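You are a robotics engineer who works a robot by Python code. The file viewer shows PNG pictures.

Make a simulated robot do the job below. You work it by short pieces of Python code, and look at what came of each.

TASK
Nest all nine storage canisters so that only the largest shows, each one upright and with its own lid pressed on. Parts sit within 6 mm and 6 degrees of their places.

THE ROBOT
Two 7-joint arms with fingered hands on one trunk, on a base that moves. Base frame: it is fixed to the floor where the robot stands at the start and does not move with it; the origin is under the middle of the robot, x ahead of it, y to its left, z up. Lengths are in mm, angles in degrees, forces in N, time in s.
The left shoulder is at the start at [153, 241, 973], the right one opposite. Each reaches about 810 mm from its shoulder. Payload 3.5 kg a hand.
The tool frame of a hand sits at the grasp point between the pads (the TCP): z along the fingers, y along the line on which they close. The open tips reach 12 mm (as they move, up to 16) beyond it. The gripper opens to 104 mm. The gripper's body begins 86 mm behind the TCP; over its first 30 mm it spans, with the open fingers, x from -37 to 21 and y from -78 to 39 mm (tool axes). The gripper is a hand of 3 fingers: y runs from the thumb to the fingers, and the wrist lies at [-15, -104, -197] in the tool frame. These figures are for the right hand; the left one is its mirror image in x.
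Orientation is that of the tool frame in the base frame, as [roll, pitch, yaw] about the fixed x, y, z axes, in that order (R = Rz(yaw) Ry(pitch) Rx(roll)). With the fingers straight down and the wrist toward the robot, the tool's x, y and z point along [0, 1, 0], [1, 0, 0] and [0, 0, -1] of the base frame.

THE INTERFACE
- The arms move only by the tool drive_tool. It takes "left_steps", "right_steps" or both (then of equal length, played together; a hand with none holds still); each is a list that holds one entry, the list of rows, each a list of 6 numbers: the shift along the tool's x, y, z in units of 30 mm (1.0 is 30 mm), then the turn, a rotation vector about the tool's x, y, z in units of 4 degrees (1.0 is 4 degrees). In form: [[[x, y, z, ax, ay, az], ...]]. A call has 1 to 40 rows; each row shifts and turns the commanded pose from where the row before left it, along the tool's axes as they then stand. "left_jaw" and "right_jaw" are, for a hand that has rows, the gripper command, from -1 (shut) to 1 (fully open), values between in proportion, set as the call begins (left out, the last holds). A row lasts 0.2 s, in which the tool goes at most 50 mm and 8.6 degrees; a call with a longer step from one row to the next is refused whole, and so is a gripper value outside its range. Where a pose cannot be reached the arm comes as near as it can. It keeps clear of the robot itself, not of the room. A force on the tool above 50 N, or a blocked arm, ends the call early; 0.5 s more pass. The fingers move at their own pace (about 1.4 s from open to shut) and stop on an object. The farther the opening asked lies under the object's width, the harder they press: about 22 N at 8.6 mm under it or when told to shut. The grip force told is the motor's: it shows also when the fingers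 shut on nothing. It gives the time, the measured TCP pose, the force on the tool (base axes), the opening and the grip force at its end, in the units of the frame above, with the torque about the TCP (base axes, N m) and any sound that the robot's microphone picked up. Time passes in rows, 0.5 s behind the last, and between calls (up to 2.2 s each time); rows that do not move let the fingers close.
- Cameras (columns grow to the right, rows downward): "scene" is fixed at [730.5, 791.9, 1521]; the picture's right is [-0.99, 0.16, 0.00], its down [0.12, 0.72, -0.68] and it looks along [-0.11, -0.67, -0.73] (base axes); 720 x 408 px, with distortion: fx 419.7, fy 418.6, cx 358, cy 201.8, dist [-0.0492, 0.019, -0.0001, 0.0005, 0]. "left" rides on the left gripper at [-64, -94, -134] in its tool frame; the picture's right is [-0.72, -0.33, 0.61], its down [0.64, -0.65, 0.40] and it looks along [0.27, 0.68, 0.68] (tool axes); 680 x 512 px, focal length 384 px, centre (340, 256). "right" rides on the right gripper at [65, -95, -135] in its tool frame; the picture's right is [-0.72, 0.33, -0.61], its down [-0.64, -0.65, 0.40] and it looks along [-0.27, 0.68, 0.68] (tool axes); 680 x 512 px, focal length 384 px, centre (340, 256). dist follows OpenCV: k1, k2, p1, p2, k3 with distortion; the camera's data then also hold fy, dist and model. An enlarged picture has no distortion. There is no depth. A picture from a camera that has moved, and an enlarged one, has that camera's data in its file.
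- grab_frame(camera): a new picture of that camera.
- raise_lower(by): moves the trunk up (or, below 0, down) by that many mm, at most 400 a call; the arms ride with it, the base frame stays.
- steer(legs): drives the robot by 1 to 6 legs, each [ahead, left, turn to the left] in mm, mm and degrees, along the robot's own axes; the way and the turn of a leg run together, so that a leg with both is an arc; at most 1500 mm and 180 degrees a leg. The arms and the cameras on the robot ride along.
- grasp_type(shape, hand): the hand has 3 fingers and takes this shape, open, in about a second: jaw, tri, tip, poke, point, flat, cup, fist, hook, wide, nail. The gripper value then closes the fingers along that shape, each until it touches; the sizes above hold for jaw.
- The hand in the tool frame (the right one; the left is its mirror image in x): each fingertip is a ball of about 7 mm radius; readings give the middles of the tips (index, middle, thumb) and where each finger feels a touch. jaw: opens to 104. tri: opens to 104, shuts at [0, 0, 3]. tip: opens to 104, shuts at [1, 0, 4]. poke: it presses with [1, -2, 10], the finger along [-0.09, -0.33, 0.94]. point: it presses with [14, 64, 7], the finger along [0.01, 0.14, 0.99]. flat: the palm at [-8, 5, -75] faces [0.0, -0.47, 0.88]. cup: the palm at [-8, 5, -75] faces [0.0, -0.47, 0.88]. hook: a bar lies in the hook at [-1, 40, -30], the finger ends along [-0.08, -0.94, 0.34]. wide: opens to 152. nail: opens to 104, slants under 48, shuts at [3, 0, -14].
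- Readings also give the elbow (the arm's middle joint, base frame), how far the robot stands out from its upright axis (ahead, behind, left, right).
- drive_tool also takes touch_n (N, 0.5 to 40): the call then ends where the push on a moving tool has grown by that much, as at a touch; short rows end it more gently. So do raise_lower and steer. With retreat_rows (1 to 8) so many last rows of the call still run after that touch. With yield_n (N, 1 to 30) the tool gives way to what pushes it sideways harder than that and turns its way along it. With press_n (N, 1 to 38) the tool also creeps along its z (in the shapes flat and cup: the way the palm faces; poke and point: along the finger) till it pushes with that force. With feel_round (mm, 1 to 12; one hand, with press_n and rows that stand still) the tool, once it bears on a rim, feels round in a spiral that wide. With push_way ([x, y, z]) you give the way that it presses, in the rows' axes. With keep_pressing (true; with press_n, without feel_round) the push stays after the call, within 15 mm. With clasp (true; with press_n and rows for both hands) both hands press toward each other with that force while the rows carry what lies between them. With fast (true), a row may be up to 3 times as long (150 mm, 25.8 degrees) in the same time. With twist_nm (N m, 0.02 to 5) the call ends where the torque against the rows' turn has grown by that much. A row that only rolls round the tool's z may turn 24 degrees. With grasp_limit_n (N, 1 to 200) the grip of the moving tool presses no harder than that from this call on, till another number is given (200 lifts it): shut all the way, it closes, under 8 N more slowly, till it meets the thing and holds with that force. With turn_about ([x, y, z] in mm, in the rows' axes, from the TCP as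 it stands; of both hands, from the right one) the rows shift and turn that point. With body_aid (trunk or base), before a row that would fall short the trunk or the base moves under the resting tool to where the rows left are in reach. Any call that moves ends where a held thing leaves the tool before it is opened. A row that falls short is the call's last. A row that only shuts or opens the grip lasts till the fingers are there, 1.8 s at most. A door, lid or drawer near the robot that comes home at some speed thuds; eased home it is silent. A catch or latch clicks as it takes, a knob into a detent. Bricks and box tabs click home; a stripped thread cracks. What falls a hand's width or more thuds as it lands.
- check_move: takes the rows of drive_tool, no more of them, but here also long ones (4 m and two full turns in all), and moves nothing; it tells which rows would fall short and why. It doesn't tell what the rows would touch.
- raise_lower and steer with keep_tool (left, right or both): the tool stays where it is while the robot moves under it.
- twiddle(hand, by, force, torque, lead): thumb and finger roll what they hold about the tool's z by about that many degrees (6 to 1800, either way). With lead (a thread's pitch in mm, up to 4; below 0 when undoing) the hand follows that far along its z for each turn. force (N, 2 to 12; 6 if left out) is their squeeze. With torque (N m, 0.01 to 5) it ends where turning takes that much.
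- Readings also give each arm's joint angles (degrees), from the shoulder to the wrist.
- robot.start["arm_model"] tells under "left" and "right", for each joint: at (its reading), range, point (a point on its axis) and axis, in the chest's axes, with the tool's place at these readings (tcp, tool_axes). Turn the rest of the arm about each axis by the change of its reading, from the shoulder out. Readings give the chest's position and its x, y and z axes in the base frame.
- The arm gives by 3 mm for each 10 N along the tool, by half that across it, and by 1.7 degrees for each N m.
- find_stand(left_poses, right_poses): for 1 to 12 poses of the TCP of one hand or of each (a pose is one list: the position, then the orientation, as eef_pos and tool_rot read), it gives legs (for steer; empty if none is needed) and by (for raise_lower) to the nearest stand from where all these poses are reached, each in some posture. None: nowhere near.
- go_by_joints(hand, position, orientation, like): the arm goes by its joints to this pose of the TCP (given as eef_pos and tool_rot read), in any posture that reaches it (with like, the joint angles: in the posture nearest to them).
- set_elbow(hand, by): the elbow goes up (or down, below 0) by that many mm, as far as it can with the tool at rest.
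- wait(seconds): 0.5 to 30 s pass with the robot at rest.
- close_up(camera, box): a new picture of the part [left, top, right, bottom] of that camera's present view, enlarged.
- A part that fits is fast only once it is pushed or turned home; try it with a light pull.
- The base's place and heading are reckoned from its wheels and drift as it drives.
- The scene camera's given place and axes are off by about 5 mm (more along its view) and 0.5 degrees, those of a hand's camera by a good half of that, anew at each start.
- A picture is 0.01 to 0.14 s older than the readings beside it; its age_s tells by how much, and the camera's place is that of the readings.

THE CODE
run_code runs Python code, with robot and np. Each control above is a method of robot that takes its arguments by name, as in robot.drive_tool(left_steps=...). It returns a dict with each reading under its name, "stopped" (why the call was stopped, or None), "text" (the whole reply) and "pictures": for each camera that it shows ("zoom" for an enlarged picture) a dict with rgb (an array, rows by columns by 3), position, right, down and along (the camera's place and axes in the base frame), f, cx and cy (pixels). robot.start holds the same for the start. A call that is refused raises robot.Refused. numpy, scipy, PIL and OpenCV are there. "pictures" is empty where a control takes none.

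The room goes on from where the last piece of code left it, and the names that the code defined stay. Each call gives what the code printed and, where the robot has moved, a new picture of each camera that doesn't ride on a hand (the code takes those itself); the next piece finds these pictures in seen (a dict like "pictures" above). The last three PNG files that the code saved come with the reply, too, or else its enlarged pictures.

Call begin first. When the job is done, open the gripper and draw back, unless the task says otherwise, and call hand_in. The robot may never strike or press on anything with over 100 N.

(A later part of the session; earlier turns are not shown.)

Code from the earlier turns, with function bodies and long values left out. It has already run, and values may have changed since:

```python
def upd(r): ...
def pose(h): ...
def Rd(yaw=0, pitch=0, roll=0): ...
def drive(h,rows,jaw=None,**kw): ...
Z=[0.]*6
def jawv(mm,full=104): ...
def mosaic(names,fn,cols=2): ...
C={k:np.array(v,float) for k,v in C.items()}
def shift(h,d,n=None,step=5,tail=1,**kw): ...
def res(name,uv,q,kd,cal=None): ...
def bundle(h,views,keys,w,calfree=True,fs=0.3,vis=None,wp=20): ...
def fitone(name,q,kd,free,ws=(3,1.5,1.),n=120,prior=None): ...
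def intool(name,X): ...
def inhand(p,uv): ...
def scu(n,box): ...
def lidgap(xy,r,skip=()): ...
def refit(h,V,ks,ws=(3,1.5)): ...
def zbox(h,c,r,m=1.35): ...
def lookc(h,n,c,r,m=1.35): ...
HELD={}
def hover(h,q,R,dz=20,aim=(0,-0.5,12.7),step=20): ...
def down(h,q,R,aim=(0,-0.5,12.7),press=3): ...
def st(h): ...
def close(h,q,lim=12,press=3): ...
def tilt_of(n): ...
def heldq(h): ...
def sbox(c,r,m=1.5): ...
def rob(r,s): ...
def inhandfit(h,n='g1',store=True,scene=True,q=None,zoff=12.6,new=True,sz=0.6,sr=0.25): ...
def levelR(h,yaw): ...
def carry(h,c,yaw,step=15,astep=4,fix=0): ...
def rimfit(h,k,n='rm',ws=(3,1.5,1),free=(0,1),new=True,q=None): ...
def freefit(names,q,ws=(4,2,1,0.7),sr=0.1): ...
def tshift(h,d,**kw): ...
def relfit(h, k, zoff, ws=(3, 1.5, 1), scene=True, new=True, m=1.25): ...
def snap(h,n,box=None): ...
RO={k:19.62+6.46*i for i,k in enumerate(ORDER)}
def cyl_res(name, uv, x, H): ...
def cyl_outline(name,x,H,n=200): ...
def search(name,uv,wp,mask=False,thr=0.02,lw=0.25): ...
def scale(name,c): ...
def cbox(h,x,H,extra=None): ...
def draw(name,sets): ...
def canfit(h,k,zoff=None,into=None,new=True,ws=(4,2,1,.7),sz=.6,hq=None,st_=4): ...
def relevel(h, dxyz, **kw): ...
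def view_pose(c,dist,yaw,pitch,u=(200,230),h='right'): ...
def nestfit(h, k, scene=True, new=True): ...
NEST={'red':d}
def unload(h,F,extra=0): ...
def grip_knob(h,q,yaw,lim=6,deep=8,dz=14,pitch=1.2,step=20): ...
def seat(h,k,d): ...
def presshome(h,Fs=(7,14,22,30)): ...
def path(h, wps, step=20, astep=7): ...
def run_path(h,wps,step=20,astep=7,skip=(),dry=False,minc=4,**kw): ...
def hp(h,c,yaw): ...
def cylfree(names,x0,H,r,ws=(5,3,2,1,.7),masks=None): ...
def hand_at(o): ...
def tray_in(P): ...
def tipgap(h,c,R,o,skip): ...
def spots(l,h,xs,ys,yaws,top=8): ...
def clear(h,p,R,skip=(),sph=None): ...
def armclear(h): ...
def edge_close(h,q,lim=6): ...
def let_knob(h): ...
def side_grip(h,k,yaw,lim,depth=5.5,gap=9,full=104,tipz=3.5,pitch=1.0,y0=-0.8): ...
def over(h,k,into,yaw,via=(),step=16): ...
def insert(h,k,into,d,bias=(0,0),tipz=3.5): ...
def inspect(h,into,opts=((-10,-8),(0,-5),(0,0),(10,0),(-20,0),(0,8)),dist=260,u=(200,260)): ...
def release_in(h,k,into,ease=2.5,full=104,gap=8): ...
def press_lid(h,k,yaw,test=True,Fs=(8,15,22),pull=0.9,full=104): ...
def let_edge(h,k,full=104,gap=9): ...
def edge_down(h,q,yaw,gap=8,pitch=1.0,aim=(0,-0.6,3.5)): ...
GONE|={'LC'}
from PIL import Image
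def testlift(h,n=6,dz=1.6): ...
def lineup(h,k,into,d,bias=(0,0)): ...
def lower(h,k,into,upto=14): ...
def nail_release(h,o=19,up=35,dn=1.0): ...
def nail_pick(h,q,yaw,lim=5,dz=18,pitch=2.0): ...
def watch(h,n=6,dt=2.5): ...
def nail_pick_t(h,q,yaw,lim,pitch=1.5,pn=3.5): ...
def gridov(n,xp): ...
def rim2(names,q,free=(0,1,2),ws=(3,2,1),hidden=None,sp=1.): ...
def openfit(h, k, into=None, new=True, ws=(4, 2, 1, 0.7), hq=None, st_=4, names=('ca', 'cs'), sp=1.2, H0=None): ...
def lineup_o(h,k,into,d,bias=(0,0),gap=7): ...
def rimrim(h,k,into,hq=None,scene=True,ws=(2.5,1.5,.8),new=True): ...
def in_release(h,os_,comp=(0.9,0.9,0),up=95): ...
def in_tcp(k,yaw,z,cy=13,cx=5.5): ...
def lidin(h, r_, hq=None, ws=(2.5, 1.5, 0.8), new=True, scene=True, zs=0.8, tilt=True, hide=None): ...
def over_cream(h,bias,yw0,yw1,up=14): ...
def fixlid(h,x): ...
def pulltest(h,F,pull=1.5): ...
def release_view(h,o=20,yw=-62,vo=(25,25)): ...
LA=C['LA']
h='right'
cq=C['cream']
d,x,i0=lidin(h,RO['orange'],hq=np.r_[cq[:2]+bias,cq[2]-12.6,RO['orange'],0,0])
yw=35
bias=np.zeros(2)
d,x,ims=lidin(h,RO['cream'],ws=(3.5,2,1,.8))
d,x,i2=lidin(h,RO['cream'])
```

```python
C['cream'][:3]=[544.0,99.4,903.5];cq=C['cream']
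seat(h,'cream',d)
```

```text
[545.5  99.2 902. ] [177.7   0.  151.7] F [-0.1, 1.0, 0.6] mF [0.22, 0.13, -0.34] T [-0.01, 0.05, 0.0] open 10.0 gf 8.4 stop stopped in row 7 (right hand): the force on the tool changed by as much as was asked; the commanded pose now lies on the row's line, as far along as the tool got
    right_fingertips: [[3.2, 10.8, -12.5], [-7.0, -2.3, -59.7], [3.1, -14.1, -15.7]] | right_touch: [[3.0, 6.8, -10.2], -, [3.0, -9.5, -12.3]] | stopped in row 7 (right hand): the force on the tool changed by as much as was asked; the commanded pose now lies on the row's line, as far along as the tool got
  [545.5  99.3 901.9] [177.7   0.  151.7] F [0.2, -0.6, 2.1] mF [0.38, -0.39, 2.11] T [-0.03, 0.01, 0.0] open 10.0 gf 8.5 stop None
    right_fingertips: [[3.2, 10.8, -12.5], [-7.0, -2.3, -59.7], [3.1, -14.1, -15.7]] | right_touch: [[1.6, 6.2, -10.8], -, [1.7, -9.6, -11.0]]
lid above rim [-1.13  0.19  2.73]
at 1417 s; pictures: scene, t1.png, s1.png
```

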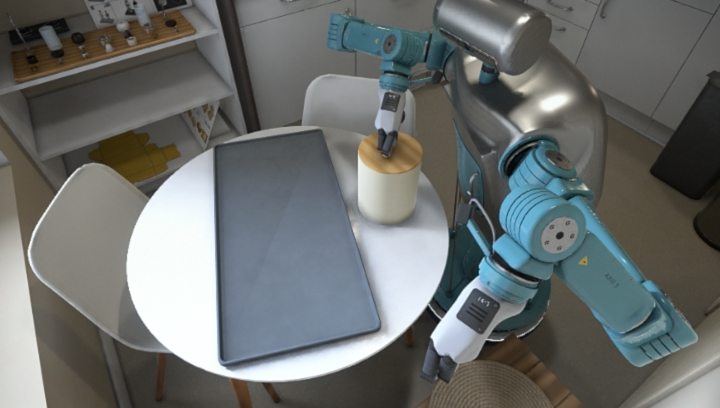

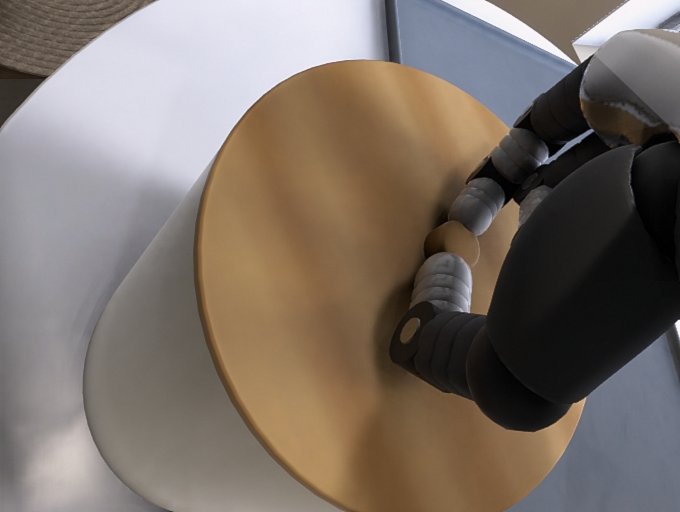

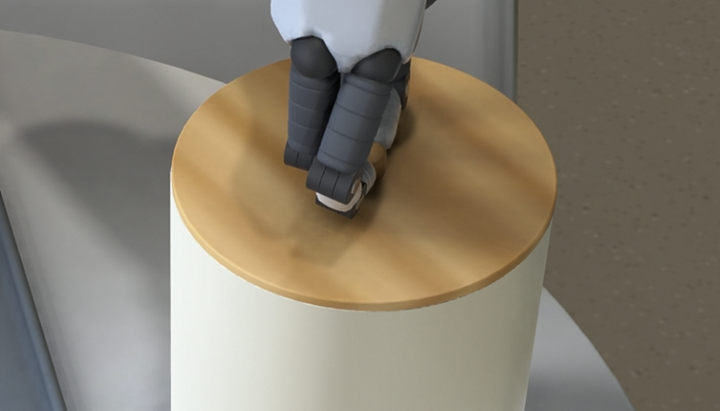

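```python
F,ok=presshome(h,(8,14,20,26));print(F,ok)
if ok:pulltest(h,F)
scu('s1',sbox(cq,75))
```

```text
[545.5  99.3 901.6] [177.7   0.1 151.5] F [0.5, -1.6, 6.9] mF [0.28, -0.91, 6.71] T [-0.04, 0.05, 0.0] open 10.3 gf 7.9 stop None
    right_fingertips: [[3.3, 12.2, -13.8], [-7.0, -2.3, -59.7], [3.1, -14.1, -15.7]] | right_touch: [[2.1, 7.1, -11.3], -, [2.2, -10.7, -10.0]]
  [546.   99.6 900.5] [177.4   0.1 151.4] F [-0.4, -1.2, 12.7] mF [-0.06, -1.75, 12.67] T [-0.07, 0.09, 0.02] open 11.0 gf 8.4 stop None
    right_fingertips: [[3.3, 12.2, -13.8], [-7.0, -2.3, -59.7], [3.1, -14.1, -15.7]] | right_touch: [[1.9, 7.0, -9.6], -, [2.7, -11.1, -10.1]]
  [545.8  99.4 899.9] [177.4   0.2 151.4] F [-1.1, -5.8, 17.6] mF [-0.76, -4.51, 18.52] T [-0.09, 0.05, -0.02] open 12.9 gf 7.7 stop None
    right_fingertips: [[3.3, 12.2, -13.8], [-7.0, -2.3, -59.7], [2.9, -13.7, -15.9]] | right_touch: [[3.5, 7.8, -9.6], -, [1.1, -12.2, -10.0]] | heard: snap
20 True
  [545.1  99.6 900.5] [177.7   0.1 151.5] F [2.9, 0.0, 2.2] mF [2.53, -0.75, 2.41] T [-0.02, 0.03, -0.03] open 11.4 gf 7.5 stop None
    right_fingertips: [[3.3, 12.2, -13.8], [-7.0, -2.3, -59.7], [2.5, -14.7, -15.5]] | right_touch: [[1.9, 7.6, -10.6], -, [2.3, -9.1, -11.0]]
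   pull 900.6 [2.94, -0.18, 0.38] 11.1 None False
   pull 901.0 [1.07, 0.21, -2.37] 11.2 None False
at 1427 s; pictures: scene, s1.png
```

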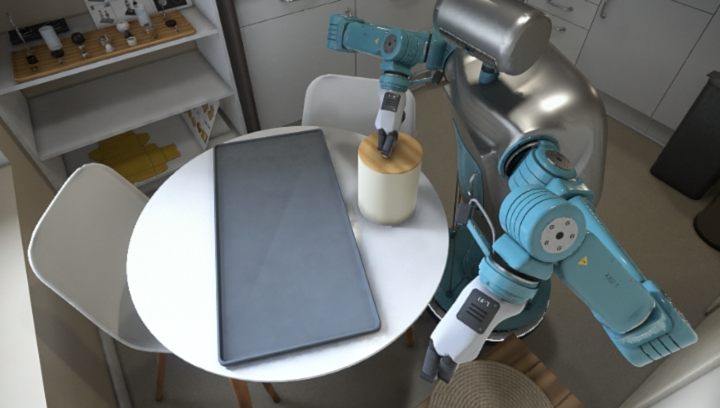

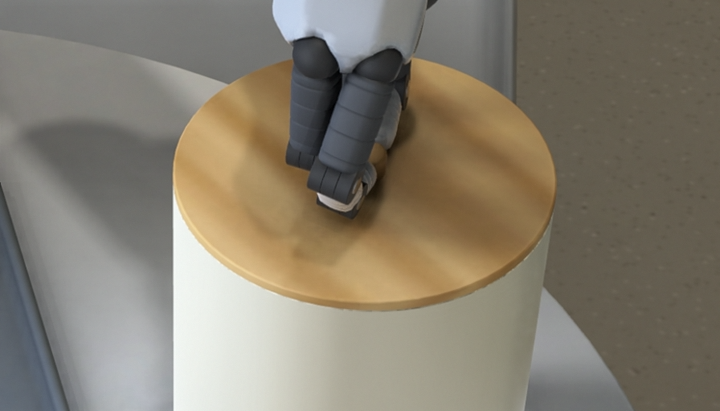

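```python
shift(h,[0,0,-1.3],n=1,tail=1)
r=drive(h,[Z]*6,jawv(26));st(h);HELD.pop(h,None);r=drive(h,[Z]*2)
r=shift(h,[0,0,45],step=5,touch_n=2,tail=0);st(h)
run_path(h,[((600,50,985),Rd(62,0))],step=15,skip=['cream']);drive(h,[Z]*3)
q=np.r_[cq[:2],cq[2]+2.1,RO['cream'],0,0];lookc(h,'fa',q-[0,0,30,0,0,0],85,1.4);scu('fs',sbox(q-[0,0,70,0,0,0],115))
qq,ims=freefit(['fa','fs'],q)
run_path(h,[((640,-120,1000),Rd(30,0)),((620,-280,1000),Rd(0,0))],step=25)
for hh in ('right','left'):
    r=upd(robot.grasp_type(shape='jaw',hand=hh));r=drive(hh,[Z]*8,1);st(hh)
r=upd(robot.wait(seconds=3));print('heard' in r['text'])
now=robot.grab_frame(camera='scene')['pictures']['scene']['rgb'];st0=robot.start['pictures']['scene']['rgb']
W_=Image.new('RGB',(1440,408));W_.paste(Image.fromarray(np.asarray(st0).astype('uint8')),(0,0));W_.paste(Image.fromarray(np.asarray(now).astype('uint8')),(720,0));W_.save('w.png')
```

```text
[544.6  98.7 902.7] [177.6   0.1 151.6] F [0.6, -1.2, 0.9] mF [-0.02, -0.21, 0.63] T [-0.04, 0.02, -0.01] open 25.3 gf 0.1 stop None
    right_fingertips: [[1.9, 20.1, -14.2], [-7.7, -4.3, -46.9], [1.7, -19.9, -15.3]] | right_touch: [-, -, [-0.7, -21.9, -7.1]]
  [545.   99.2 948.2] [177.7   0.1 151.6] F [0.4, 0.5, 0.3] mF [0.36, -0.08, 1.72] T [0.0, -0.01, -0.01] open 25.8 gf 0.0 stop None
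    right_fingertips: [[1.9, 20.1, -14.2], [-7.7, -4.3, -46.9], [2.7, -21.2, -15.2]]
fit [543.67  99.78 906.8   71.28  -0.26  -0.15] [136, 144] [np.float64(0.015), np.float64(0.279)] [-0.55  0.41 -0.29  0.55 -0.41  0.29]
  [ 620.9 -280.4 1001.2] [-179.9    0.3   89.9] F [0.4, 0.4, 1.3] mF [0.06, 0.08, -0.04] T [-0.02, 0.0, 0.0] open 102.5 gf 0.1 stop None
    right_fingertips: [[6.0, 57.7, 3.2], [-11.1, 59.6, 3.9], [-0.4, -59.2, 2.2]]
  [581.8 600.4 981.6] [-180.     0.   129.9] F [-0.5, -0.6, -0.7] mF [-0.06, -0.01, 0.01] T [-0.02, -0.01, 0.02] open 98.8 gf 0.1 stop None
    left_fingertips: [[-6.1, 58.2, 3.0], [11.4, 58.8, 4.4], [-0.8, -59.6, 2.0]]
False
at 1447 s; pictures: scene, fa.png, fs.png, w.png
```

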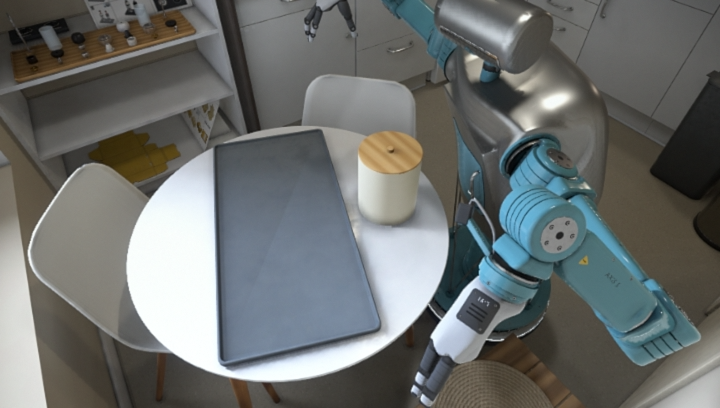

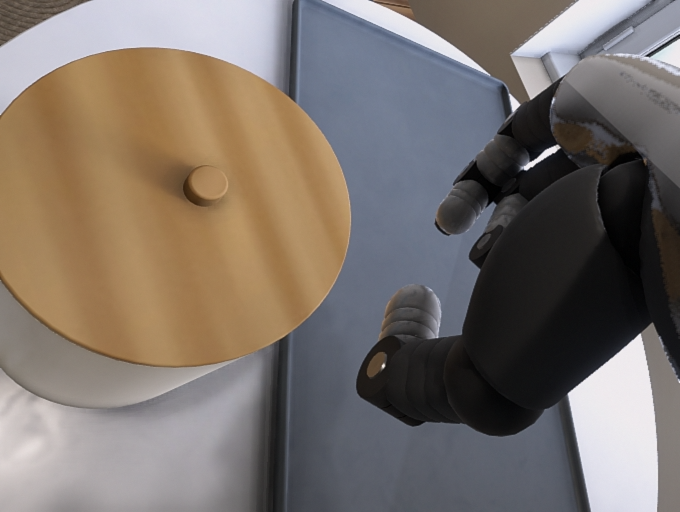

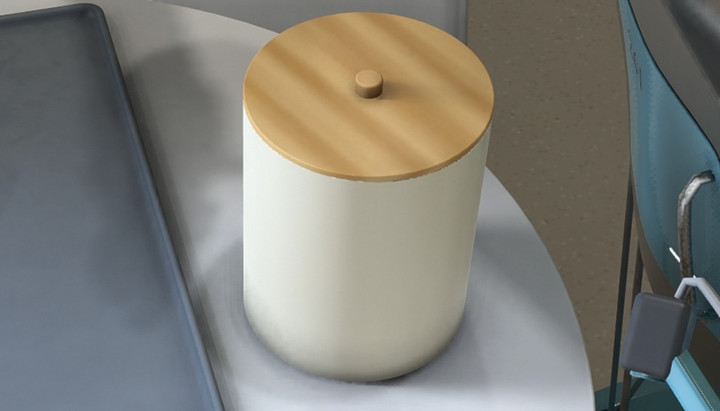

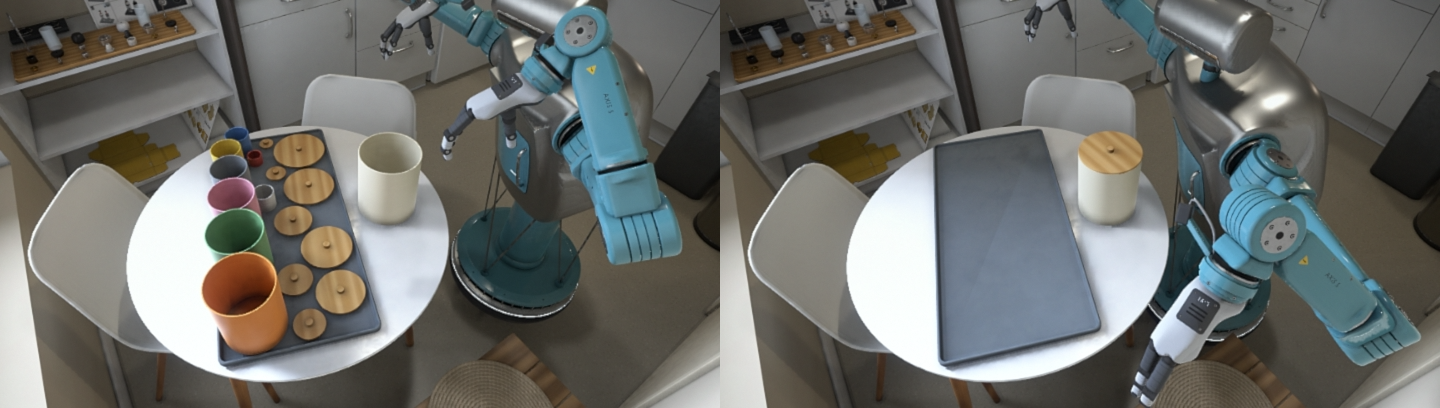

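Request:
hand_in()

```text
Handed in.
```

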